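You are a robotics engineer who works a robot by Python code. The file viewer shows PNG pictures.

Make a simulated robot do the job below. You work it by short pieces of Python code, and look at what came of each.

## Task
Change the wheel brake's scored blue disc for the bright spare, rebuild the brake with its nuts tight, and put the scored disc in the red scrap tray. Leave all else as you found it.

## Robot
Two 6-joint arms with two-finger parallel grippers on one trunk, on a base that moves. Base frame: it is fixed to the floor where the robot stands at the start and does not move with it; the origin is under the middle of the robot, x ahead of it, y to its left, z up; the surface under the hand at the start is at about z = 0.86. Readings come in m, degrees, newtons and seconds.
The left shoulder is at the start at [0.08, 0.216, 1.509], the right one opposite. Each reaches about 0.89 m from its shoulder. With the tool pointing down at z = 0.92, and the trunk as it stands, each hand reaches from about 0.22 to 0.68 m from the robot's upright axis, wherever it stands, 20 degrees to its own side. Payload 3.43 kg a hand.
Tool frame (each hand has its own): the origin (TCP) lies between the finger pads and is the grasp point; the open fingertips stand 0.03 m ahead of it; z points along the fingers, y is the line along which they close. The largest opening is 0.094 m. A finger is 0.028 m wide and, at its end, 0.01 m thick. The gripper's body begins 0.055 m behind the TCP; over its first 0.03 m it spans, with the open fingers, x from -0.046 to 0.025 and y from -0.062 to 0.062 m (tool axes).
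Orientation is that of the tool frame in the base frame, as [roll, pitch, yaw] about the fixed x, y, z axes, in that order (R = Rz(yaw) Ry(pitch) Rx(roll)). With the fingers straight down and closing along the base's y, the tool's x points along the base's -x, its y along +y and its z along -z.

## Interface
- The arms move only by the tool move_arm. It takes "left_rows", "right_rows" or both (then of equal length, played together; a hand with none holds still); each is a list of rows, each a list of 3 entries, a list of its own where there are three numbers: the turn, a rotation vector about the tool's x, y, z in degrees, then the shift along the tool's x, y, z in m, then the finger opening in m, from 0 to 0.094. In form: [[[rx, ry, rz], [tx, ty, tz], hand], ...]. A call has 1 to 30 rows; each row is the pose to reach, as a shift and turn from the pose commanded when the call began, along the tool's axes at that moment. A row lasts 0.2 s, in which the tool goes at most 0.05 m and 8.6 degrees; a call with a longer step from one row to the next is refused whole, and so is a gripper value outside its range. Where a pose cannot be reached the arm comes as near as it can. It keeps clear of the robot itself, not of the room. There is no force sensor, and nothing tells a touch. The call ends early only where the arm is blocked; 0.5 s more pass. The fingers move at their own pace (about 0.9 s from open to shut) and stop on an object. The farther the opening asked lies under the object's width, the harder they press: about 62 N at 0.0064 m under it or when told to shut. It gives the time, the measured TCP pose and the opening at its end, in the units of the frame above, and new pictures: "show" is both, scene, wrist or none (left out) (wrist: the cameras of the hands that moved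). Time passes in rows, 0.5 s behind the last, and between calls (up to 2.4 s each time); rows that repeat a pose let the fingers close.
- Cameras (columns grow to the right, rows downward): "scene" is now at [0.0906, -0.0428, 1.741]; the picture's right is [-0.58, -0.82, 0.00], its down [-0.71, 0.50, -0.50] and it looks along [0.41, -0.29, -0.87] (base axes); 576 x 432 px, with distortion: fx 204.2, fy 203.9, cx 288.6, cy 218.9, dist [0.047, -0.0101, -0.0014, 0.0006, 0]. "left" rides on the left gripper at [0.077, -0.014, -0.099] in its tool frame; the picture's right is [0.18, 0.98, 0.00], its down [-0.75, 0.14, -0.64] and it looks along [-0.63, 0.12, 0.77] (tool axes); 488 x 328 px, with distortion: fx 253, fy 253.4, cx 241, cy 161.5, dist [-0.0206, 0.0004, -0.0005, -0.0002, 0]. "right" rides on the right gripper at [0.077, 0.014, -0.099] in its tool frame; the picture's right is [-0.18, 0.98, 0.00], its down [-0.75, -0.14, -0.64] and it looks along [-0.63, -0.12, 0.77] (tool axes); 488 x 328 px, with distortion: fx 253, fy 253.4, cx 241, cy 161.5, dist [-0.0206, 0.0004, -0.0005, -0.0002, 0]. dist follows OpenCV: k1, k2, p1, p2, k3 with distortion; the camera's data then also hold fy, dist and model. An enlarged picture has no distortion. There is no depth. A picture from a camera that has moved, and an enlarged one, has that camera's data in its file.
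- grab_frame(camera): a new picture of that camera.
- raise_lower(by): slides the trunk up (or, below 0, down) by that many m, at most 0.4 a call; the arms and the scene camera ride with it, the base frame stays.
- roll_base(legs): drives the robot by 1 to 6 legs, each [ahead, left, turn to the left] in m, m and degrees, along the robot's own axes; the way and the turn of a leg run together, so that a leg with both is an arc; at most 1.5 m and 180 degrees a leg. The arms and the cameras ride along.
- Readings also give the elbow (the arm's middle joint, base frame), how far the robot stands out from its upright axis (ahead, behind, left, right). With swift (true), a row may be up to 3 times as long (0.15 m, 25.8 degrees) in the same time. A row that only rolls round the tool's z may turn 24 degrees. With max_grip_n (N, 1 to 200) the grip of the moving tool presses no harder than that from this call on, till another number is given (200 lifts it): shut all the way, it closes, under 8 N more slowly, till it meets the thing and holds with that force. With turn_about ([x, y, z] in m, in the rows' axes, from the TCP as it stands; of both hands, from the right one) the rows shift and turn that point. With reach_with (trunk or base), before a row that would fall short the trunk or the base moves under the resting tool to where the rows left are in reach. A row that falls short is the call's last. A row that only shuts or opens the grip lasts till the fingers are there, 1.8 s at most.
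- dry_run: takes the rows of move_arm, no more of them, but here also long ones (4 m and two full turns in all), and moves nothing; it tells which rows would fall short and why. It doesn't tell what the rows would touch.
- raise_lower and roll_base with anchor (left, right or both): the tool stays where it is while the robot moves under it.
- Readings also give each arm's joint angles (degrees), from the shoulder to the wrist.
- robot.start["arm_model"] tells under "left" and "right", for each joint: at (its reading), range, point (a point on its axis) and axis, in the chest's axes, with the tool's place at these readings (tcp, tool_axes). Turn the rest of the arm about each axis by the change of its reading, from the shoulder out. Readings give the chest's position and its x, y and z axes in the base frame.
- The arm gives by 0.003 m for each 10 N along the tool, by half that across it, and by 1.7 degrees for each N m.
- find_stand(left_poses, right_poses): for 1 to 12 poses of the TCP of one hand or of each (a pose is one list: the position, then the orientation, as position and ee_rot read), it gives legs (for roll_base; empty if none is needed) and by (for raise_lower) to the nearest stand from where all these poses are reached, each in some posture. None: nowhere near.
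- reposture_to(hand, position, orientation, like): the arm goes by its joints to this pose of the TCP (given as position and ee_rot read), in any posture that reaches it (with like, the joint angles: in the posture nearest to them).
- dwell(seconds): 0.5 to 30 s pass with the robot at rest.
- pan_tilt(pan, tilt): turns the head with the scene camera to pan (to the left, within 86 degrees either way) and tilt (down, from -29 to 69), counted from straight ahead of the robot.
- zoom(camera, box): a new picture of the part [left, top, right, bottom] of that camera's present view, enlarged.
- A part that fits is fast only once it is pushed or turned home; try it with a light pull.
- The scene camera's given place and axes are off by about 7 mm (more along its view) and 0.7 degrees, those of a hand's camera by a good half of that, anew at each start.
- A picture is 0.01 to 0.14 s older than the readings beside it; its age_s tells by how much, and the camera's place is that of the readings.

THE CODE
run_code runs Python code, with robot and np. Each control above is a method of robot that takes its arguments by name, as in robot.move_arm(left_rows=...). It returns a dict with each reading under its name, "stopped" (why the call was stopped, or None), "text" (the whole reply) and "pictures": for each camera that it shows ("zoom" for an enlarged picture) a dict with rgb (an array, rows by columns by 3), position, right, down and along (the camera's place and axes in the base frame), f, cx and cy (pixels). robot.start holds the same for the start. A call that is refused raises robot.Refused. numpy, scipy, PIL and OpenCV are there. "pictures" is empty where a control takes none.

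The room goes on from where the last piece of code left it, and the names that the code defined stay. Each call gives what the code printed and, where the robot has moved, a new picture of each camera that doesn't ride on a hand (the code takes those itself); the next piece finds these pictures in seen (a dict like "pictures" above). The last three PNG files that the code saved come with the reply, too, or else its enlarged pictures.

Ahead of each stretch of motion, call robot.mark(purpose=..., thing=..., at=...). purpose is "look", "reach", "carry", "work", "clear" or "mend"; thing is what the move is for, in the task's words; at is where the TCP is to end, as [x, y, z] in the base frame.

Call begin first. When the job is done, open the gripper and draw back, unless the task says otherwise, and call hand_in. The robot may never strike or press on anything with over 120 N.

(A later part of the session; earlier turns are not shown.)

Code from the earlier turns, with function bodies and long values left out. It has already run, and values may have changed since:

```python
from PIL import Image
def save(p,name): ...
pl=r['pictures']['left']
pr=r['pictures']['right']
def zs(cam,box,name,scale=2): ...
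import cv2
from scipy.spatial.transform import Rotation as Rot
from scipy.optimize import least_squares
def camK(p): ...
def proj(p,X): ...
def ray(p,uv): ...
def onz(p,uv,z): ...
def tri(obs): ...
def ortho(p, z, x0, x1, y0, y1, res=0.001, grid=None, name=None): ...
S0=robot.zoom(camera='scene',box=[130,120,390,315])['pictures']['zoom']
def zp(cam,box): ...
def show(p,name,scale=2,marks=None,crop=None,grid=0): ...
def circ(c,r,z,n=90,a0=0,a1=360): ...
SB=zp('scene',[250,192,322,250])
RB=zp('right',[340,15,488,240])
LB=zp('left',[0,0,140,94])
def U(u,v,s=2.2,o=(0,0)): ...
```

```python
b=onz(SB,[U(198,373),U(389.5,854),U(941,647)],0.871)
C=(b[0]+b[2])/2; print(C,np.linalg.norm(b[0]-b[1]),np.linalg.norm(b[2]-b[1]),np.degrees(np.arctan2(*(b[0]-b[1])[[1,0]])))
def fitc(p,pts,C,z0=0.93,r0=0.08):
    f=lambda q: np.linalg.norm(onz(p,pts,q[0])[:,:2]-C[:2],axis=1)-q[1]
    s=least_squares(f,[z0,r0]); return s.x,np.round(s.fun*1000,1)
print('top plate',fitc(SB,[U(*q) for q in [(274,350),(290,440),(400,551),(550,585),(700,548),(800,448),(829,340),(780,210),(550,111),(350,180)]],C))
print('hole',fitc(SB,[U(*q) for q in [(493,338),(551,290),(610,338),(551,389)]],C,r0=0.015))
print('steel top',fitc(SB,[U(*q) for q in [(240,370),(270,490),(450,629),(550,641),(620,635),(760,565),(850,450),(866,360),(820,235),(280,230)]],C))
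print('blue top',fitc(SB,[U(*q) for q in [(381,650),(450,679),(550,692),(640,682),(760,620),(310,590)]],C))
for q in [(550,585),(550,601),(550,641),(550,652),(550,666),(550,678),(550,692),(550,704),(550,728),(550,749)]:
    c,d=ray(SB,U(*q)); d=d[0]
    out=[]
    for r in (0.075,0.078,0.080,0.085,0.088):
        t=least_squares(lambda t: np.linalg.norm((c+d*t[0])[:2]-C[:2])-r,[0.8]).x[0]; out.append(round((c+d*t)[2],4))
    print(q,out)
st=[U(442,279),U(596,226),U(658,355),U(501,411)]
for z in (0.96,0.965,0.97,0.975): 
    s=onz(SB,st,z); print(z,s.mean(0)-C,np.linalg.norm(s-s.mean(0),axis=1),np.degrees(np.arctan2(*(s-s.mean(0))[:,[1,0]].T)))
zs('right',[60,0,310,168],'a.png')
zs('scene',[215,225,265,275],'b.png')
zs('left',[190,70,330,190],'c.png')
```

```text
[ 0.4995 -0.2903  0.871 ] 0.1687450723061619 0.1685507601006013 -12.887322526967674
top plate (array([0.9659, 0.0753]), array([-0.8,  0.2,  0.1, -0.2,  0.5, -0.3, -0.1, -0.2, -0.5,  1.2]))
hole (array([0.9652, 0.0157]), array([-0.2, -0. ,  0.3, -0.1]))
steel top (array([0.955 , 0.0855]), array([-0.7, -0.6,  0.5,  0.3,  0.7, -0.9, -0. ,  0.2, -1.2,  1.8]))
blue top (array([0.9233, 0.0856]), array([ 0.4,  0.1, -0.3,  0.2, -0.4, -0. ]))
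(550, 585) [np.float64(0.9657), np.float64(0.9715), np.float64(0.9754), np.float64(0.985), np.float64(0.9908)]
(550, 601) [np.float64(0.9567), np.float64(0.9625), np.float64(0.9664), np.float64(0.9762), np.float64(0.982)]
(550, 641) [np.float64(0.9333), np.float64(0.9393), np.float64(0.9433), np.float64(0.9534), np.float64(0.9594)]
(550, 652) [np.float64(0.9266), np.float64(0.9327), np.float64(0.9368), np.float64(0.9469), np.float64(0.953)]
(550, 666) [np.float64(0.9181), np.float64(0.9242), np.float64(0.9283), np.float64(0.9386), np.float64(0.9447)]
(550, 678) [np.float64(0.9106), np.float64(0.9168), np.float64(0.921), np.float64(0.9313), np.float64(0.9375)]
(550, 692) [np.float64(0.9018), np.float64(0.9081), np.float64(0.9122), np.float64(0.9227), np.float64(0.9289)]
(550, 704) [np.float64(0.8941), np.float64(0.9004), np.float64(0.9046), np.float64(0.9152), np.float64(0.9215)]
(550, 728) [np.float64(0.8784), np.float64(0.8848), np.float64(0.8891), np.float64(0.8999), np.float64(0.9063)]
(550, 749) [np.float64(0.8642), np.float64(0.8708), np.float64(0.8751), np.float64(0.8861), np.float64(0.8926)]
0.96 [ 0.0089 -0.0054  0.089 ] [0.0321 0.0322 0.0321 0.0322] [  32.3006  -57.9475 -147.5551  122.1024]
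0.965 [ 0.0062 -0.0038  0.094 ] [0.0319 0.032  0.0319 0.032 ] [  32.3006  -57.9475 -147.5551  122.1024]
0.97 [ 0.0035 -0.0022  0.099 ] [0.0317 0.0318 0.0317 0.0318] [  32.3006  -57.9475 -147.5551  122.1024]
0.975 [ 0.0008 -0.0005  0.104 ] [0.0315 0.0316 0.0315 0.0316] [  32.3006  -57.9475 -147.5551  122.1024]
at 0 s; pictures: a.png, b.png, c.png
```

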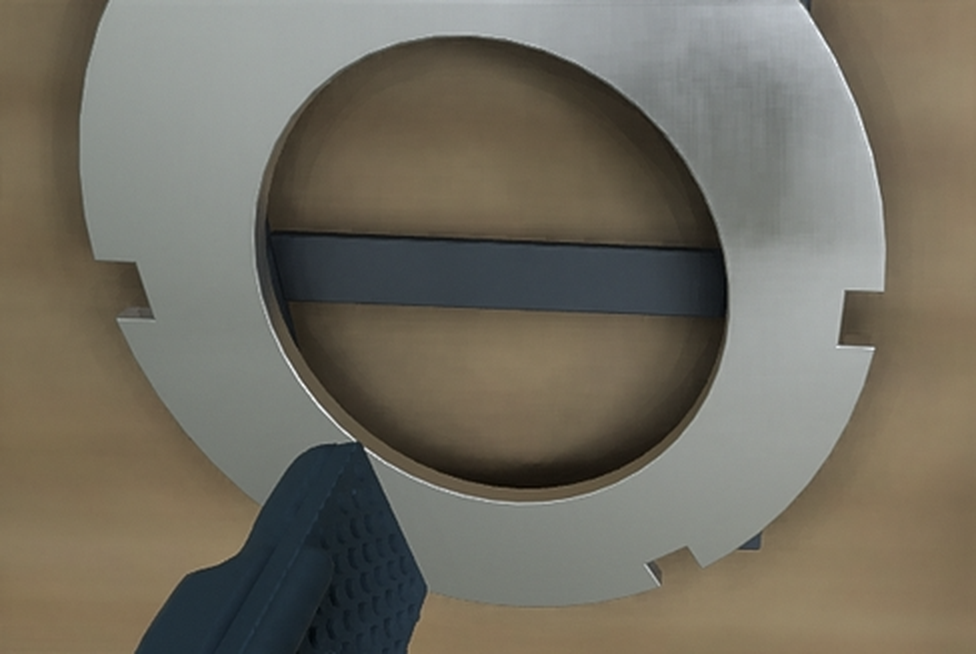

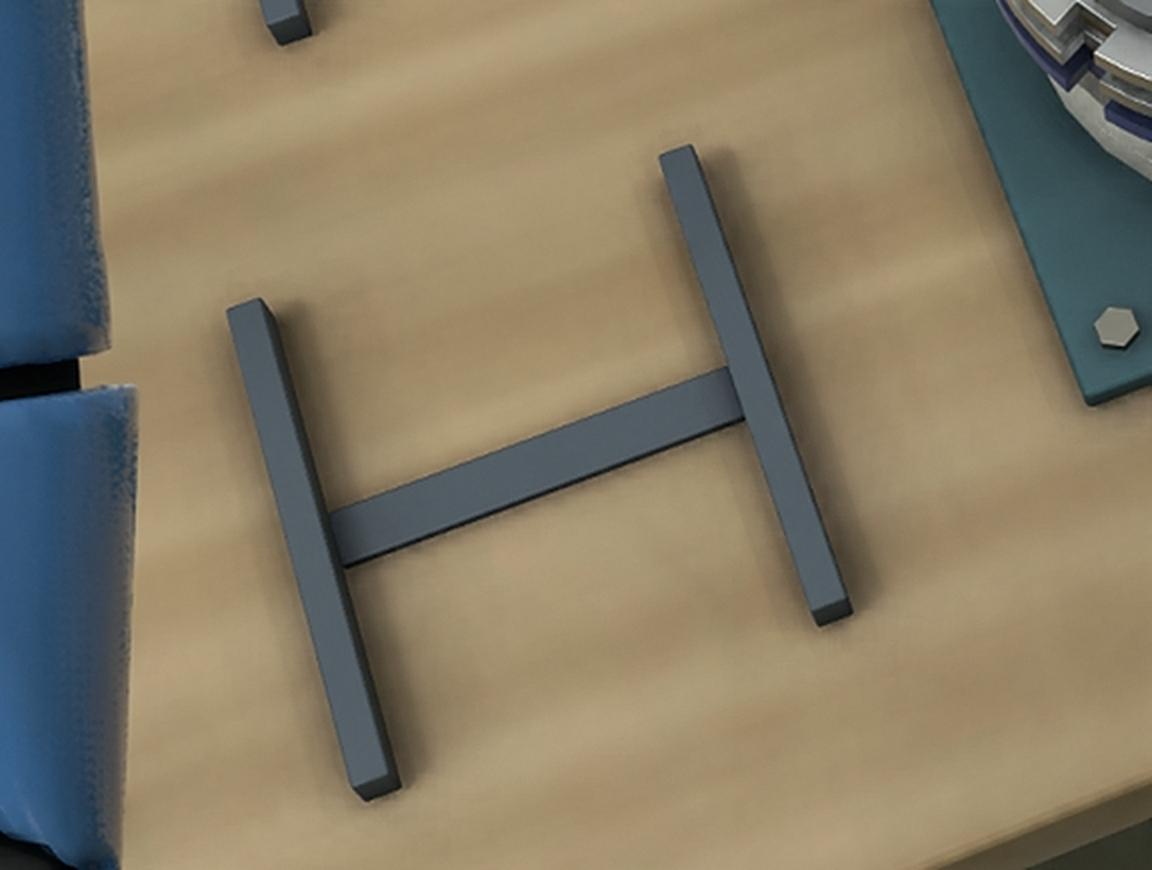

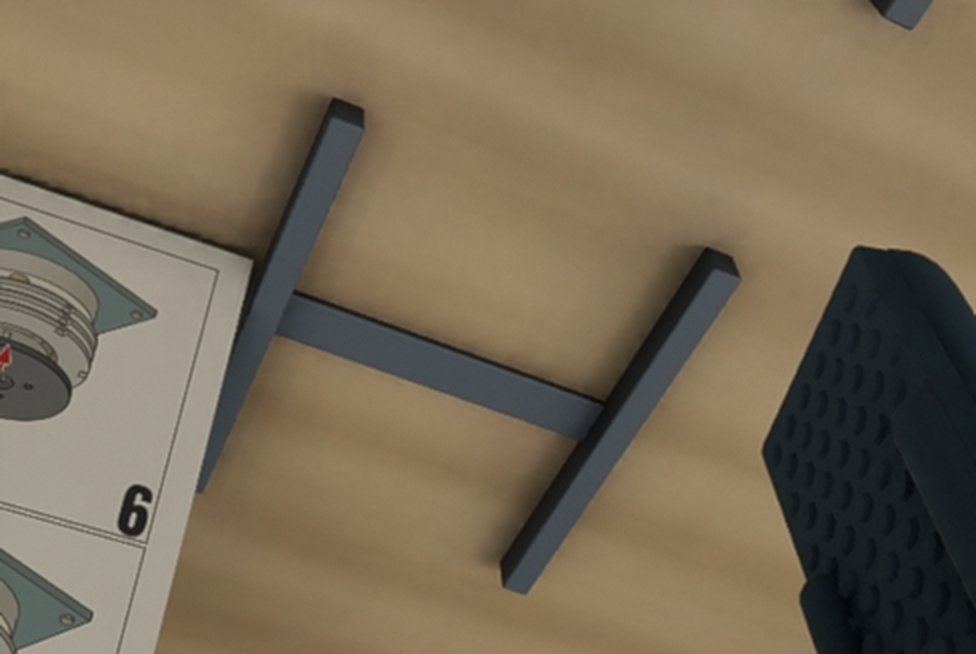

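```python
AM=robot.start['arm_model']
def fk(side,q):
    m=AM[side]; R=np.eye(3); t=np.zeros(3); pts=[]
    for i in range(7):
        ax=np.array(m['axis'][i]); p=np.array(m['point'][i]); pts.append(R@p+t)
        if np.linalg.norm(ax)<0.5: continue
        Ri=Rot.from_rotvec(ax/np.linalg.norm(ax)*np.radians(q[i]-m['at'][i])).as_matrix()
        t=t+R@(p-Ri@p); R=R@Ri
    return R@np.array(m['tcp'])+t, R@np.array(m['tool_axes']).T, pts
print(fk('left',AM['left']['at'])[1], fk('right',AM['right']['at'])[1])
IDX=[0,1,3,4,5,6]
def ik(side,P,Rm,base,q0=None):
    # base=(x,y,heading,chest z)
    Rb=Rot.from_euler('z',base[2],degrees=True).as_matrix(); o=np.array([base[0],base[1],base[3]])
    Pc=Rb.T@(np.array(P)-o); Rc=Rb.T@Rm
    rg=np.array(AM[side]['range'])[IDX]
    def full(x): q=np.zeros(7); q[IDX]=x; return q
    def f(x):
        p,R,_=fk(side,full(x)); return np.r_[(p-Pc)*5,Rot.from_matrix(R@Rc.T).as_rotvec()]
    best=None
    starts=[np.array(q0)[IDX]] if q0 is not None else [np.array([0,30,70,0,-100,j]) for j in (0,100,-100)]
    for s in starts:
        r=least_squares(f,np.clip(s,rg[:,0]+.1,rg[:,1]-.1),bounds=(rg[:,0],rg[:,1]))
        if best is None or r.cost<best.cost-1e-9: best=r
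        if best.cost<1e-8: break
    return full(best.x),np.linalg.norm(best.fun[:3])/5,np.degrees(np.linalg.norm(best.fun[3:]))
TH=-12.9
def Rz(a): return Rot.from_euler('z',a,degrees=True).as_matrix()
def uv2w(u,v,z=0): return Rz(TH)@np.array([u,v,z])
def w2uv(p): return Rz(-TH)@np.array(p)
def Rdown(xdir,lean=0):
    # tool z down, tool +x (camera side) toward azimuth xdir; lean: wrist leans toward +x side
    a=np.radians(xdir); o=np.array([np.cos(a),np.sin(a),0]); dn=np.array([0,0,-1.]); l=np.radians(lean)
    z=dn*np.cos(l)-o*np.sin(l); x=o*np.cos(l)+dn*np.sin(l); return np.c_[x,np.cross(z,x),z]
def pair(c,zt,R,axis,lean=8):
    out={}
    for s,az in (('left',axis+90),('right',axis-90)):
        Rm=Rdown(az,lean); o=np.array([np.cos(np.radians(az)),np.sin(np.radians(az)),0])
        corner=np.array([c[0],c[1],zt])+o*R
        out[s]=(corner-Rm@np.array([-0.014,0,0.03]),Rm)
    return out
places={'brake':((0.495,-0.28),0.92,TH),'brakeUp':((0.495,-0.28),1.02,TH),'A':((0.495,-0.045),0.875,TH+5),'Aup':((0.495,-0.045),1.0,TH+5),'B':((0.53,0.17),0.875,TH+25),'spare':((0.38,-0.53),0.872,TH-30),'spareUp':((0.38,-0.53),1.0,TH-30)}
for (u,v,h,cz) in [(0,0,0,1.40),(0.0,-0.08,TH,1.40),(0.03,-0.1,TH,1.42),(0.03,-0.15,TH,1.42)]:
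    bp=uv2w(u,v); base=(bp[0],bp[1],h,cz); print('---',u,v,h,cz)
    for n,(c,zt,ax) in places.items():
        pp=pair(c,zt,0.082,ax)
        print(n.ljust(8),*[ '%s %s e%.3f/%.0f'%(s[0],np.round(q[IDX]).astype(int),e,ea) for s in pp for q,e,ea in [ik(s,*pp[s],base)]])
```

```text
[[-1.      0.      0.0012]
 [ 0.      1.     -0.0006]
 [-0.0012 -0.0006 -1.    ]] [[-1.      0.0015  0.0011]
 [ 0.0015  1.      0.    ]
 [-0.0011  0.     -1.    ]]
--- 0 0 0 1.4
brake    l [-40  39  59   7 -94 -62] e0.000/0 r [  26   14   99    9 -115 -100] e0.000/0
brakeUp  l [ -40   43   71    8 -110  -60] e0.000/0 r [  27   13  114   11 -115  -97] e0.032/13
A        l [ -17   16   88    8 -103  -79] e0.000/0 r [  -6    8  100    8 -105  -74] e0.000/0
Aup      l [ -17   19  105   10 -115  -76] e0.018/7 r [  -6    9  117   10 -115  -71] e0.021/9
B        l [  11   13   93    8 -106  -86] e0.000/0 r [-29  32  63   8 -93 -73] e0.000/0
spare    l [-60  60  12   8 -54 -76] e0.079/17 r [  62   17   86    8 -106 -108] e0.000/0
spareUp  l [-59  70  12   8 -68 -75] e0.050/13 r [  63   18  104   10 -115 -104] e0.026/10
--- 0.0 -0.08 -12.9 1.4
brake    l [ -20   24   84    8 -106  -68] e0.000/0 r [  -1   19   92    9 -111  -86] e0.000/0
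brakeUp  l [ -20   27   96    9 -115  -65] e0.015/5 r [   0   20  104   10 -115  -84] e0.025/9
A        l [   8    9   98    8 -107  -91] e0.000/0 r [-29  21  81   7 -99 -65] e0.000/0
Aup      l [   9    9  116   10 -115  -88] e0.025/11 r [ -29   25   96    8 -115  -62] e0.009/3
B        l [  38   13   92    8 -107 -100] e0.000/0 r [-46  59  12   8 -65 -72] e0.016/4
spare    l [-44  59  12   8 -65 -79] e0.021/5 r [  36   12   94    8 -106  -93] e0.000/0
spareUp  l [-44  63  27   8 -88 -76] e0.000/0 r [  36   12  112   10 -115  -90] e0.025/10
--- 0.03 -0.1 -12.9 1.42
brake    l [ -19   18   90    8 -105  -69] e0.000/0 r [  -3   14   96    8 -109  -84] e0.000/0
brakeUp  l [ -19   21  103    9 -115  -66] e0.014/5 r [  -3   15  109   10 -115  -81] e0.021/8
A        l [  12    4  100    8 -105  -95] e0.000/0 r [-33  18  81   7 -96 -61] e0.000/0
Aup      l [  12    5  119   10 -115  -92] e0.021/9 r [ -33   23   98    8 -115  -58] e0.004/1
B        l [  42   11   92    8 -105 -105] e0.000/0 r [-49  57  12   8 -63 -69] e0.018/4
spare    l [-45  57  12   8 -66 -78] e0.008/2 r [  36    5   98    8 -104  -94] e0.000/0
spareUp  l [-45  50  49   8 -97 -74] e0.000/0 r [  36    6  117   10 -115  -91] e0.021/9
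--- 0.03 -0.15 -12.9 1.42
brake    l [ -13   16   93    8 -107  -75] e0.000/0 r [ -10   15   94    8 -108  -78] e0.000/0
brakeUp  l [ -13   18  106   10 -115  -72] e0.017/7 r [ -10   17  107   10 -115  -75] e0.019/7
A        l [  19    6   98    8 -106 -102] e0.000/0 r [-38  23  74   7 -93 -57] e0.000/0
Aup      l [  19    6  117   10 -115  -99] e0.023/10 r [ -38   27   90    7 -113  -54] e0.000/0
B        l [  47   17   84    8 -103 -110] e0.000/0 r [-52  58  12   8 -58 -66] e0.039/9
spare    l [-41  44  37   8 -80 -80] e0.000/0 r [  29    1  103    8 -104  -87] e0.000/0
spareUp  l [ -41   43   63    8 -104  -77] e0.000/0 r [  30    2  122   10 -115  -84] e0.020/9
at 0 s; pictures: none, as the robot has not moved
```

```python
def quick(side,P,Rm,base):
    # analytic margins: elbow angle and wrist bend
    Rb=Rz(base[2]); sh=np.array([base[0],base[1],base[3]])+Rb@np.array([0.0797,0.2157 if side=='left' else -0.2157,0])
    W=np.array(P)-Rm[:,2]*0.205; d=W-sh; L=np.linalg.norm(d); a,b=0.364,0.3198
    if L>a+b: return L,999
    h=np.array([d[0],d[1],0]); rr=np.linalg.norm(h); h/=rr
    el=np.arctan2(d[2],rr)+np.arccos((b*b+L*L-a*a)/(2*b*L))
    fa=h*np.cos(el)+np.array([0,0,np.sin(el)])
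    return L,np.degrees(np.arccos(fa@Rm[:,2]))
pp=pair((0.495,-0.28),0.92,0.082,TH); print(quick('left',*pp['left'],(0,0,0,1.4)),quick('right',*pp['right'],(0,0,0,1.4)))
places={'brake':((0.495,-0.28),0.917,TH),'brakeUp':((0.495,-0.28),0.995,TH),'mid':((0.495,-0.13),0.99,TH),'A':((0.495,-0.045),0.875,TH),'Aup':((0.495,-0.045),0.95,TH),'B':((0.53,0.17),0.875,TH+25),'spare':((0.38,-0.53),0.872,TH-30),'spareUp':((0.40,-0.46),0.99,TH-20)}
for lean in (5,10):
  for use in (['brake','brakeUp','mid','A','Aup','spare','spareUp'],list(places)):
    res=[]
    for u in (-0.06,-0.03,0,0.03,0.06):
      for v in np.arange(-0.26,0.01,0.02):
        for h in (-25,TH,0):
          for cz in (1.40,1.42,1.44,1.46,1.48,1.508):
            bp=uv2w(u,v); base=(bp[0],bp[1],h,cz); Lm=0;wm=0
            for n in use:
                c,zt,ax=places[n]; pp=pair(c,zt,0.082,ax,lean)
                for s in pp:
                    L,w=quick(s,*pp[s],base); Lm=max(Lm,L); wm=max(wm,w if w<900 else 0)
            res.append((min((0.68-Lm)/0.003,115-wm),u,round(v,2),h,cz,round(Lm,3),round(wm,1)))
    res.sort(reverse=True); print(lean,len(use)); [print('  ',np.round(r,3)) for r in res[:4]]
```

```text
(np.float64(0.6296309263109081), np.float64(87.6398592512634)) (np.float64(0.4975267612936258), np.float64(108.53021591757668))
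5 7
   [  7.048   0.06   -0.16  -25.      1.508   0.659 105.1  ]
   [  6.804   0.06   -0.22  -12.9     1.508   0.66  104.2  ]
   [  5.998   0.06   -0.2   -12.9     1.48    0.653 109.   ]
   [  5.952   0.06   -0.24  -12.9     1.48    0.654 109.   ]
5 8
   [ -5.274   0.06   -0.08  -12.9     1.42    0.695 120.3  ]
   [ -5.667   0.06   -0.04  -25.      1.42    0.697 119.6  ]
   [ -5.912   0.06   -0.02  -25.      1.42    0.698 119.2  ]
   [ -6.735   0.06   -0.14    0.      1.42    0.696 121.7  ]
10 7
   [  9.02    0.06   -0.16  -25.      1.508   0.653 105.7  ]
   [  6.714   0.06   -0.22  -12.9     1.508   0.66  105.   ]
   [  6.433   0.06   -0.24  -12.9     1.508   0.661 105.1  ]
   [  6.375   0.03   -0.24  -12.9     1.48    0.661 108.2  ]
10 8
   [ -4.129   0.06   -0.02  -25.      1.42    0.692 117.7  ]
   [ -4.217   0.06   -0.04  -25.      1.42    0.693 118.3  ]
   [ -5.291   0.06   -0.1   -12.9     1.42    0.696 120.3  ]
   [ -5.377   0.06   -0.08  -12.9     1.42    0.691 120.4  ]
at 0 s; pictures: none, as the robot has not moved
```

```python
places={'brake':((0.495,-0.28),0.917,TH),'brakeUp':((0.495,-0.28),0.992,TH),'mid':((0.495,-0.15),0.985,TH),'A':((0.495,-0.045),0.875,TH),'Aup':((0.495,-0.045),0.95,TH),'B':((0.53,0.17),0.875,TH-15),'spare':((0.38,-0.53),0.872,TH+30),'spareUp':((0.42,-0.42),0.985,TH+15)}
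for lean in (5,10):
  for use in (list(places),):
    res=[]
    for u in (0,0.03,0.06):
      for v in np.arange(-0.26,0.01,0.02):
        for h in (-25,TH,0):
          for cz in (1.40,1.42,1.44,1.46,1.48,1.508):
            bp=uv2w(u,v); base=(bp[0],bp[1],h,cz); Lm=0;wm=0
            for n in use:
                c,zt,ax=places[n]; pp=pair(c,zt,0.082,ax,lean)
                for s in pp:
                    L,w=quick(s,*pp[s],base); Lm=max(Lm,L); wm=max(wm,w if w<900 else 0)
            res.append((min((0.68-Lm)/0.003,115-wm),u,round(v,2),h,cz,round(Lm,3),round(wm,1)))
    res.sort(reverse=True); print(lean,len(use)); [print('  ',np.round(r,3)) for r in res[:8]]
for cz in (1.42,1.46,1.508):
    bp=uv2w(0.03,-0.10); base=(bp[0],bp[1],TH,cz); print(cz)
    for n,(c,zt,ax) in places.items():
        pp=pair(c,zt,0.082,ax,7); print('  ',n,[np.round(quick(s,*pp[s],base),3) for s in pp])
zs('scene',[290,125,390,225],'a.png')
zs('scene',[150,250,350,400],'b.png')
```

```text
5 8
   [  4.66    0.06   -0.02  -25.      1.46    0.665 110.3  ]
   [  4.275   0.06   -0.04  -25.      1.46    0.666 110.7  ]
   [  3.519   0.06   -0.06  -12.9     1.46    0.669 111.5  ]
   [  3.32    0.06   -0.08  -12.9     1.46    0.662 111.7  ]
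   [  3.132   0.06   -0.12    0.      1.48    0.671 110.3  ]
   [  2.516   0.06   -0.08  -12.9     1.48    0.672 108.3  ]
   [  2.153   0.03   -0.06  -12.9     1.44    0.672 112.8  ]
   [  1.924   0.03   -0.02  -25.      1.44    0.667 113.1  ]
10 8
   [  5.809   0.06   -0.02  -25.      1.46    0.66  109.2  ]
   [  5.445   0.06   -0.04  -25.      1.48    0.664 106.3  ]
   [  5.429   0.06   -0.04  -25.      1.46    0.653 109.6  ]
   [  5.058   0.06   -0.08  -12.9     1.48    0.659 109.9  ]
   [  4.907   0.06   -0.06  -12.9     1.48    0.665 109.9  ]
   [  4.806   0.06   -0.06  -25.      1.46    0.666 110.   ]
   [  3.938   0.03   -0.06  -12.9     1.46    0.668 111.1  ]
   [  3.756   0.03   -0.08  -12.9     1.46    0.662 111.2  ]
1.42
   brake [array([ 0.536, 98.638]), array([  0.514, 102.205])]
   brakeUp [array([  0.502, 110.817]), array([  0.478, 114.609])]
   mid [array([  0.455, 115.348]), array([  0.48 , 111.547])]
   A [array([ 0.501, 99.036]), array([ 0.558, 89.931])]
   Aup [array([  0.457, 112.054]), array([  0.52 , 102.527])]
   B [array([ 0.585, 96.484]), array([ 0.664, 69.882])]
   spare [array([ 0.628, 77.821]), array([ 0.587, 96.338])]
   spareUp [array([  0.518, 105.07 ]), array([  0.487, 117.111])]
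1.46
   brake [array([ 0.557, 91.847]), array([ 0.536, 95.389])]
   brakeUp [array([  0.519, 104.402]), array([  0.496, 108.048])]
   mid [array([  0.474, 108.565]), array([  0.499, 104.948])]
   A [array([ 0.527, 92.002]), array([ 0.581, 82.811])]
   Aup [array([  0.479, 105.125]), array([ 0.539, 95.906])]
   B [array([ 0.608, 89.143]), array([  0.684, 999.   ])]
   spare [array([ 0.649, 69.442]), array([ 0.61, 88.94])]
   spareUp [array([ 0.535, 98.662]), array([  0.505, 110.554])]
1.508
   brake [array([ 0.585, 83.29 ]), array([ 0.565, 86.924])]
   brakeUp [array([ 0.542, 96.458]), array([  0.521, 100.008])]
   mid [array([  0.501, 100.349]), array([ 0.524, 96.865])]
   A [array([ 0.56 , 83.324]), array([ 0.612, 73.605])]
   Aup [array([ 0.509, 96.762]), array([ 0.565, 87.657])]
   B [array([ 0.637, 79.257]), array([  0.71, 999.  ])]
   spare [array([ 0.676, 55.444]), array([ 0.639, 78.922])]
   spareUp [array([ 0.559, 90.671]), array([  0.53 , 102.495])]
at 0 s; pictures: a.png, b.png
```

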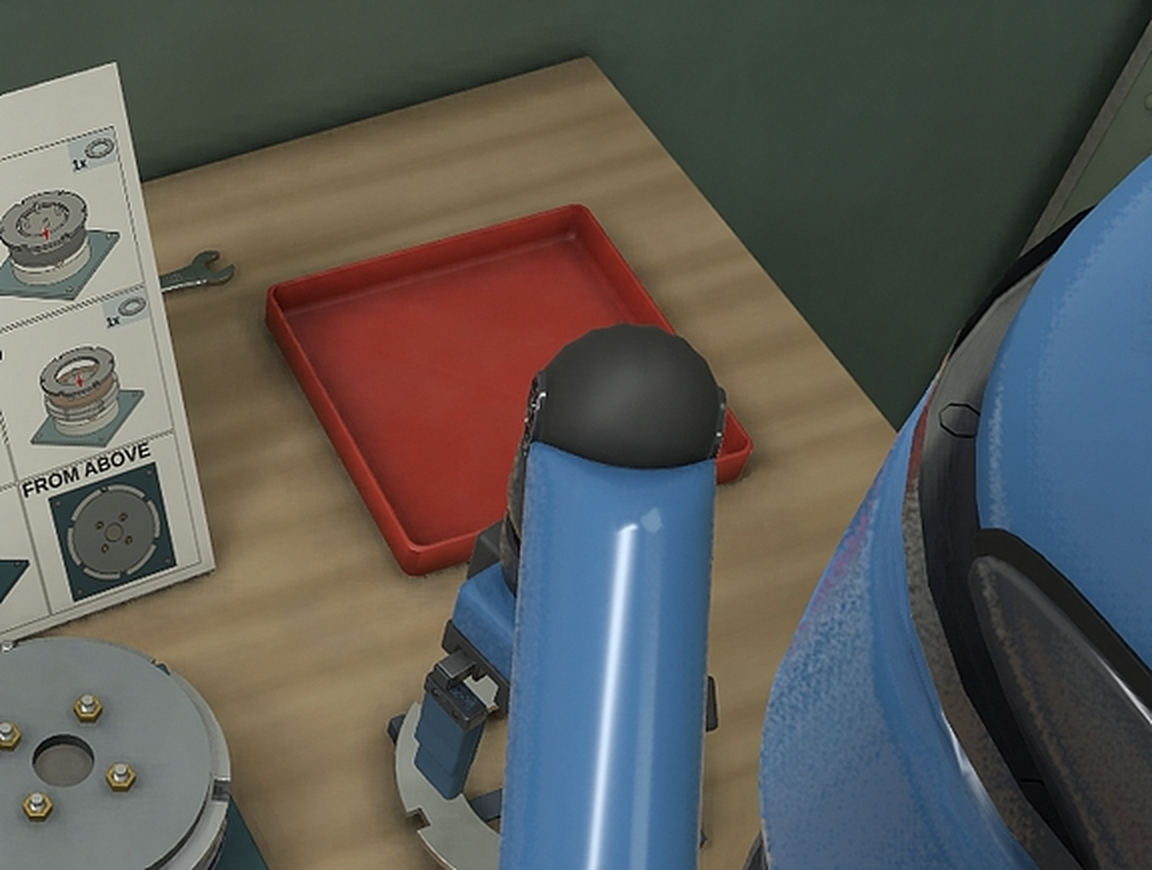

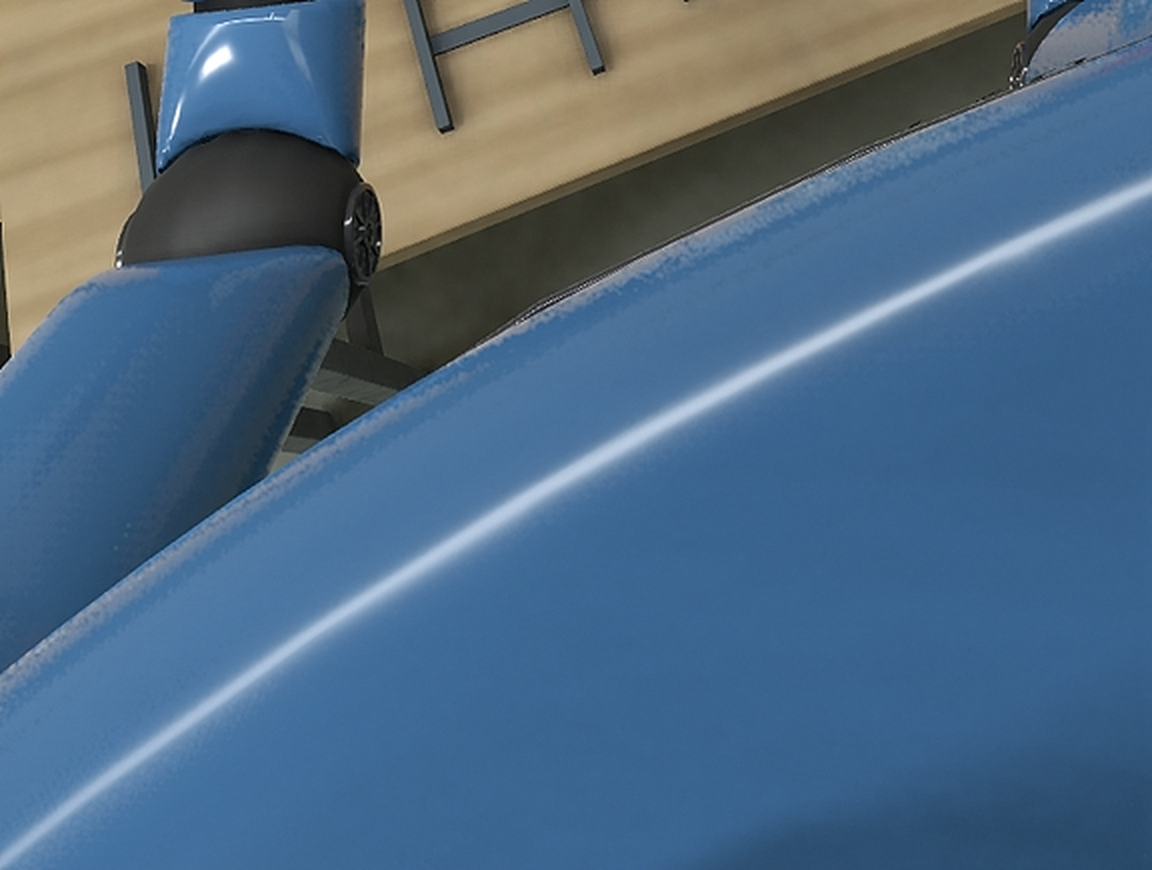

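```python
robot.mark(purpose='reach',thing='wheel brake',at=[0.576,-0.251,1.127])
r=robot.roll_base(legs=[[0.051,-0.081,-12.8]]); print(r['text'])
r=robot.pan_tilt(pan=-3,tilt=60); print(r['text']); ST=r
L1=robot.grab_frame(camera='left')['pictures']['left']; R1=robot.grab_frame(camera='right')['pictures']['right']
show(L1,'a.png',2); show(R1,'b.png',2)
S1=zp('scene',[150,110,430,320]); show(S1,'c.png',2)
```

```text
time_s: 1.8
left_position: [0.5748, -0.2568, 1.1272]
left_ee_rot: [179.8, 0.0, 167.1]
left_grip_width: 0.094
left_joint angles: [-28.4, 34.7, 0.0, 80.5, 0.0, -115.2, 28.4]
left_elbow: [0.3458, -0.0511, 1.2343]
right_position: [0.2999, -0.6433, 0.9977]
right_ee_rot: [179.8, 0.0, 167.0]
right_grip_width: 0.0943
right_joint angles: [41.9, 6.8, 0.0, 99.2, 0.0, -106.0, -41.9]
right_elbow: [0.117, -0.379, 1.1525]
trunk travel left (down, up): [-0.84, 0.0]
robot x, y, heading: [0.0399, -0.0894, -12.8]
stands out: [0.609, 0.384, 0.382, 0.545]
chest position: [0.0427, -0.0942, 1.5088]
chest axes: [[0.9747, -0.2233, -0.0012], [0.2233, 0.9747, 0.0034], [0.0004, -0.0036, 1.0]]
head pan, tilt: [-35.3, 60.2]
time_s: 3.2
left_position: [0.5731, -0.2536, 1.1277]
left_ee_rot: [179.9, 0.0, 167.0]
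left_grip_width: 0.094
left_joint angles: [-28.4, 34.7, 0.0, 80.6, 0.0, -115.2, 28.4]
left_elbow: [0.3458, -0.0511, 1.2343]
right_position: [0.2987, -0.6403, 0.9996]
right_ee_rot: [179.9, 0.0, 167.0]
right_grip_width: 0.0943
right_joint angles: [42.0, 6.8, 0.0, 99.2, 0.0, -106.0, -41.9]
right_elbow: [0.117, -0.379, 1.1525]
trunk travel left (down, up): [-0.84, 0.0]
robot x, y, heading: [0.0399, -0.0895, -12.8]
stands out: [0.608, 0.384, 0.382, 0.542]
chest position: [0.0437, -0.0902, 1.5087]
chest axes: [[0.9747, -0.2234, -0.0004], [0.2234, 0.9747, 0.0007], [0.0002, -0.0008, 1.0]]
head pan, tilt: [-3.0, 60.1]
at 3 s; pictures: scene, a.png, b.png, c.png
```

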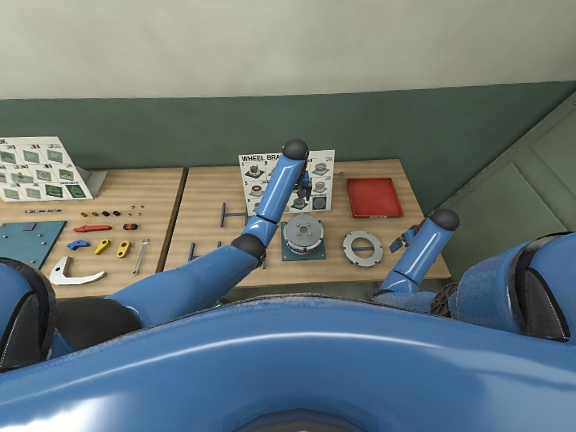

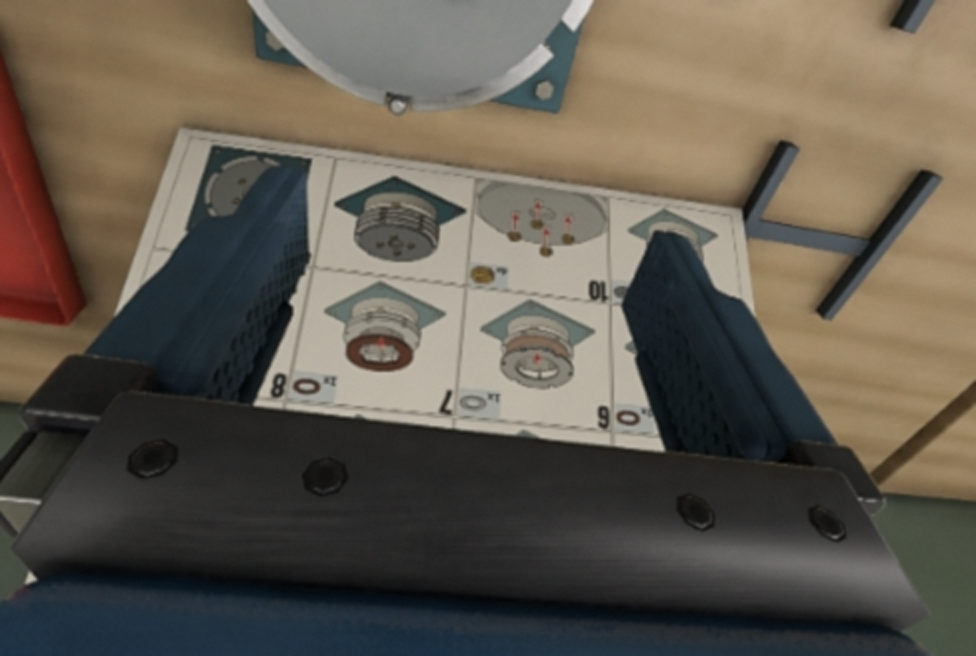

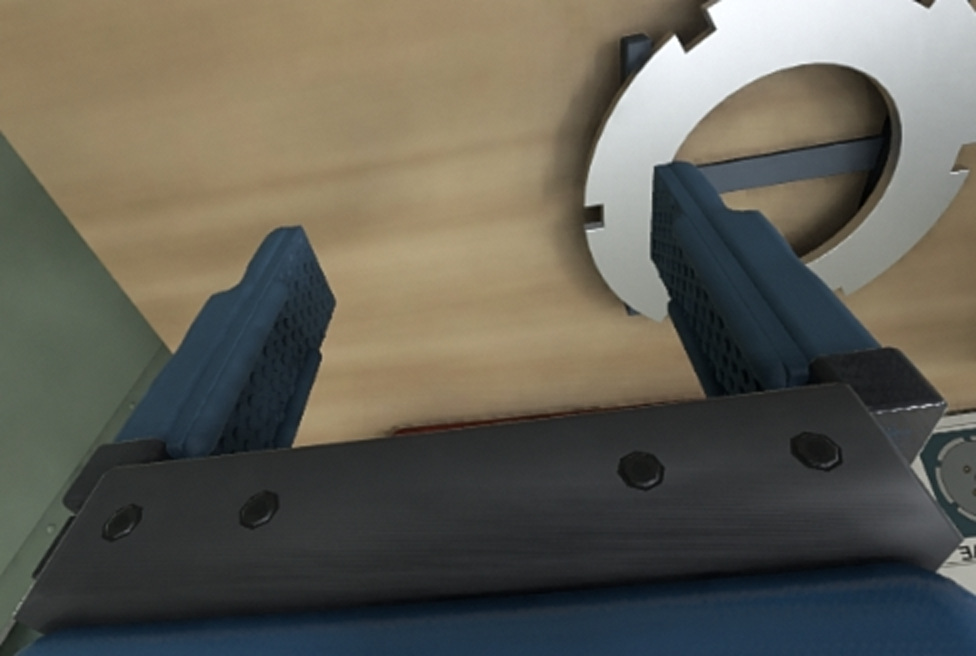

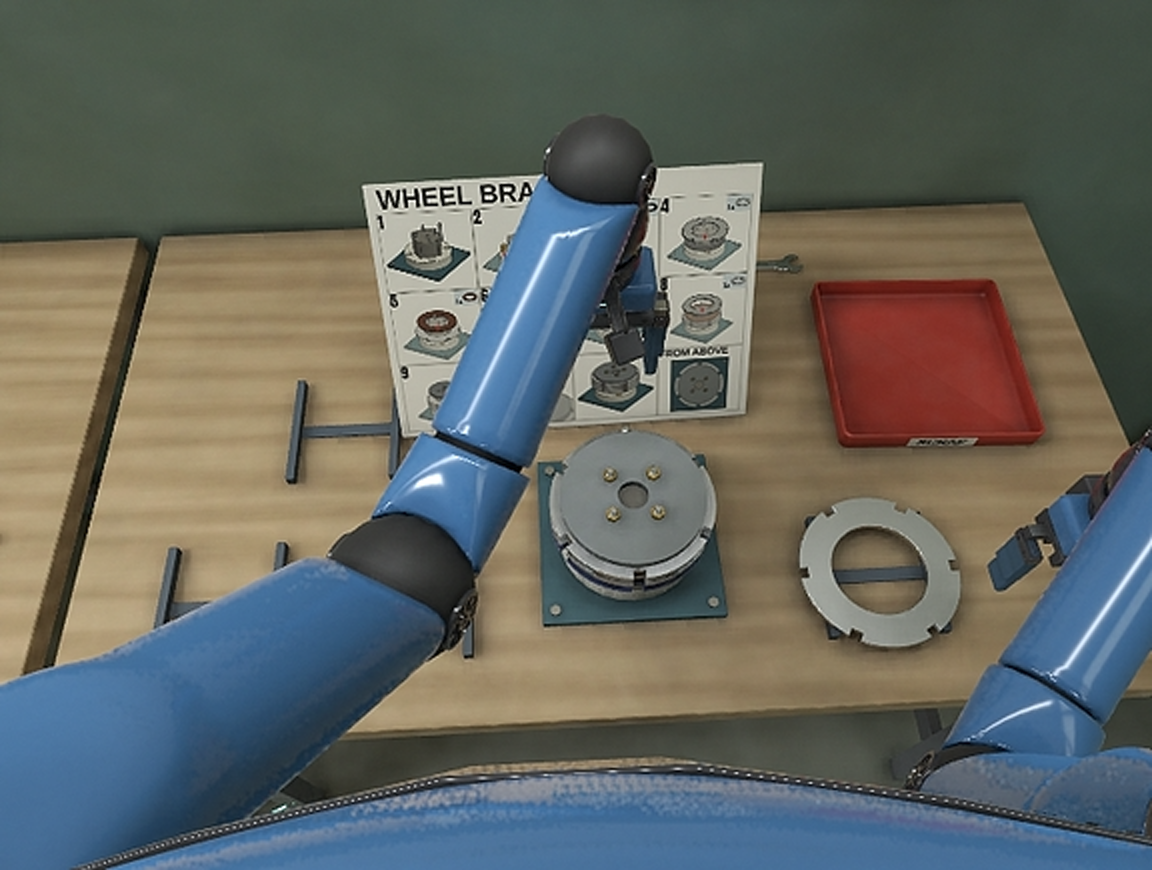

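```python
def pose(r,s): return np.array(r[s+'_position']),Rot.from_euler('xyz',r[s+'_ee_rot'],degrees=True).as_matrix()
def toolcam(p,P,Rm):
    q=dict(p); 
    for k in ('right','down','along'): q[k]=Rm.T@np.array(p[k])
    q['position']=Rm.T@(np.array(p['position'])-P); return q
for s,p in (('left',L1),('right',R1)):
    t=toolcam(p,*pose(ST,s)); print(s,t['position'],t['right'],t['down'],t['along'])
def fingerpts(w):
    pts=[]
    for sy in (-1,1):
        for x in np.linspace(-0.014,0.014,8): pts.append([x,sy*w/2,0.03]); 
        for z in np.linspace(-0.02,0.03,11): pts+= [[0.014,sy*w/2,z],[-0.014,sy*w/2,z]]
        pts.append([0.014,sy*(w/2+0.01),0.03])
    return np.array(pts)
RZ=zp('right',[300,65,420,175]); RZ2=zp('right',[80,100,200,200])
P,Rm=pose(ST,'right')
show(RZ,'a.png',2.5,marks=[(fingerpts(0.094)@Rm.T+P,(255,0,0))]); show(RZ2,'b.png',2.5,marks=[(fingerpts(0.094)@Rm.T+P,(255,0,0))])
zs('scene',[380,220,425,262],'c.png')
```

```text
left [ 0.077  -0.0154 -0.0991] [0.1853 0.9827 0.0031] [-0.7531  0.144  -0.6419] [-0.6313  0.1166  0.7667]
right [ 0.0766  0.014  -0.0983] [-0.1836  0.983   0.0024] [-0.753  -0.1392 -0.6432] [-0.6319 -0.1199  0.7657]
at 3 s; pictures: a.png, b.png, c.png
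```

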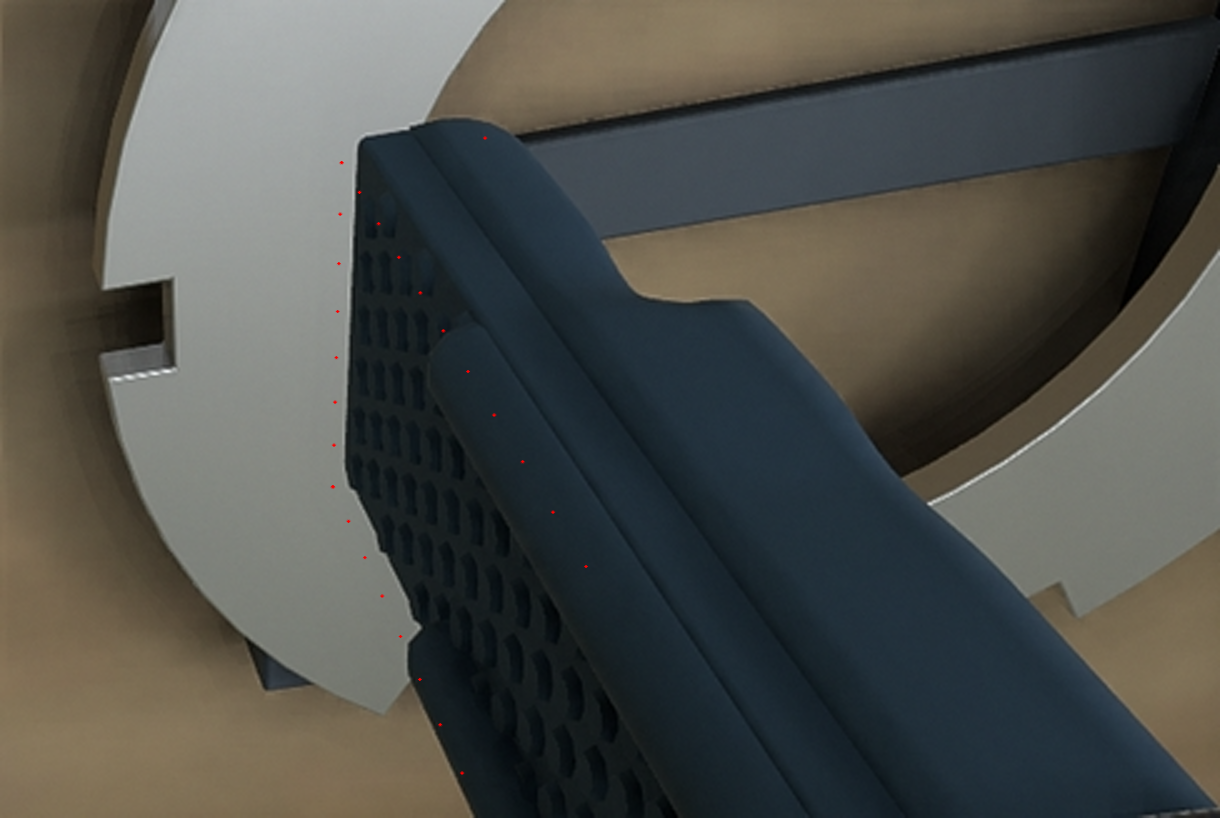

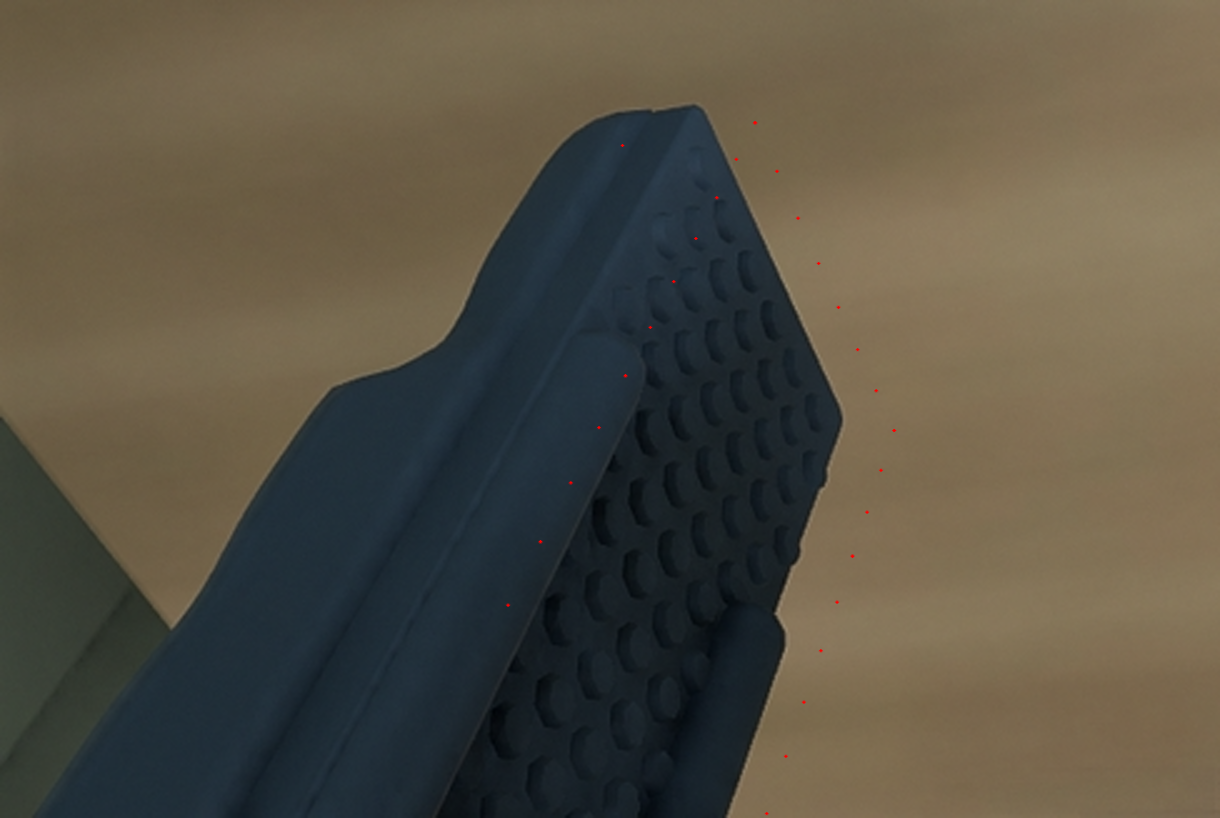

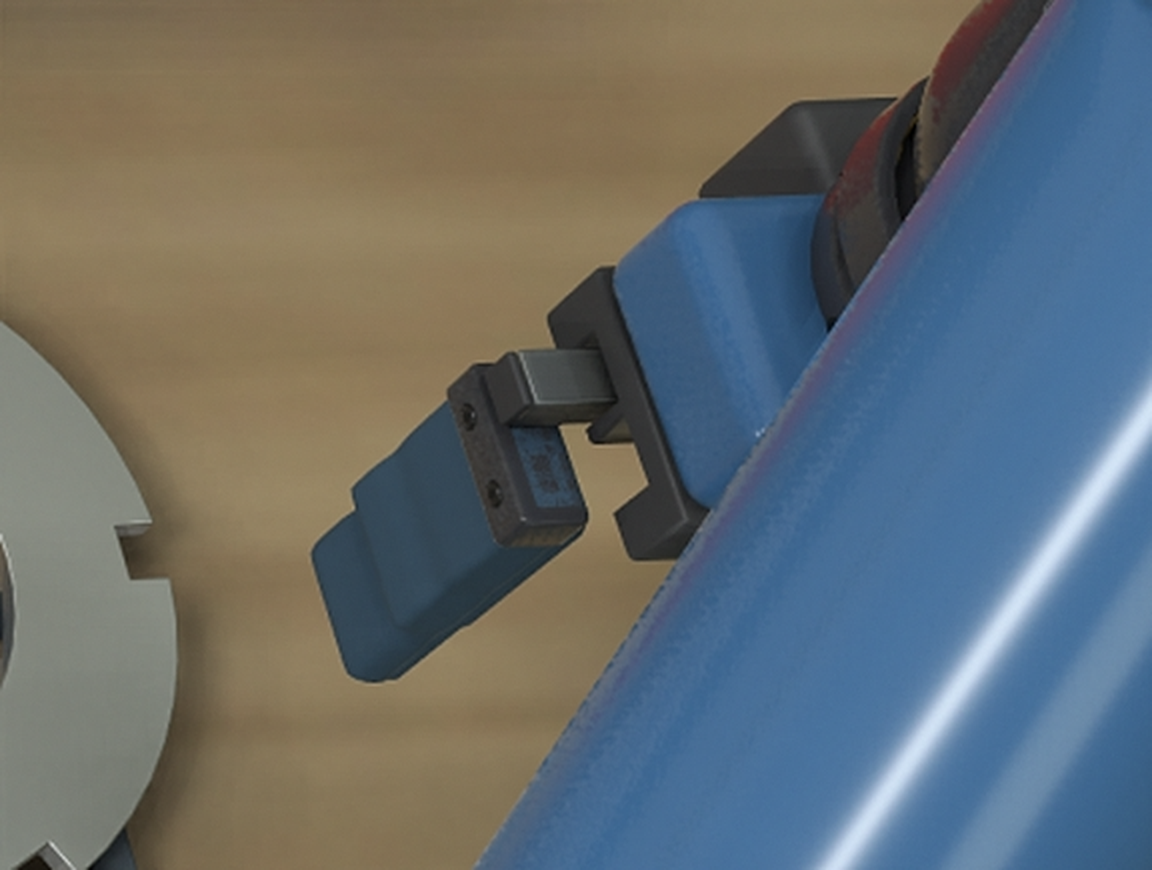

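```python
SB1=zp('scene',[275,208,331,266]); show(SB1,'a.png',2.2,grid=50)
SN=zp('scene',[292,219,316,241]); ortho(SN,0.9725,0.44,0.56,-0.35,-0.23,0.00012,0.01,'b.png')
LB1=zp('left',[115,0,305,70]); show(LB1,'c.png',2.5,grid=50)
```

```text
at 3 s; pictures: a.png, b.png, c.png
```

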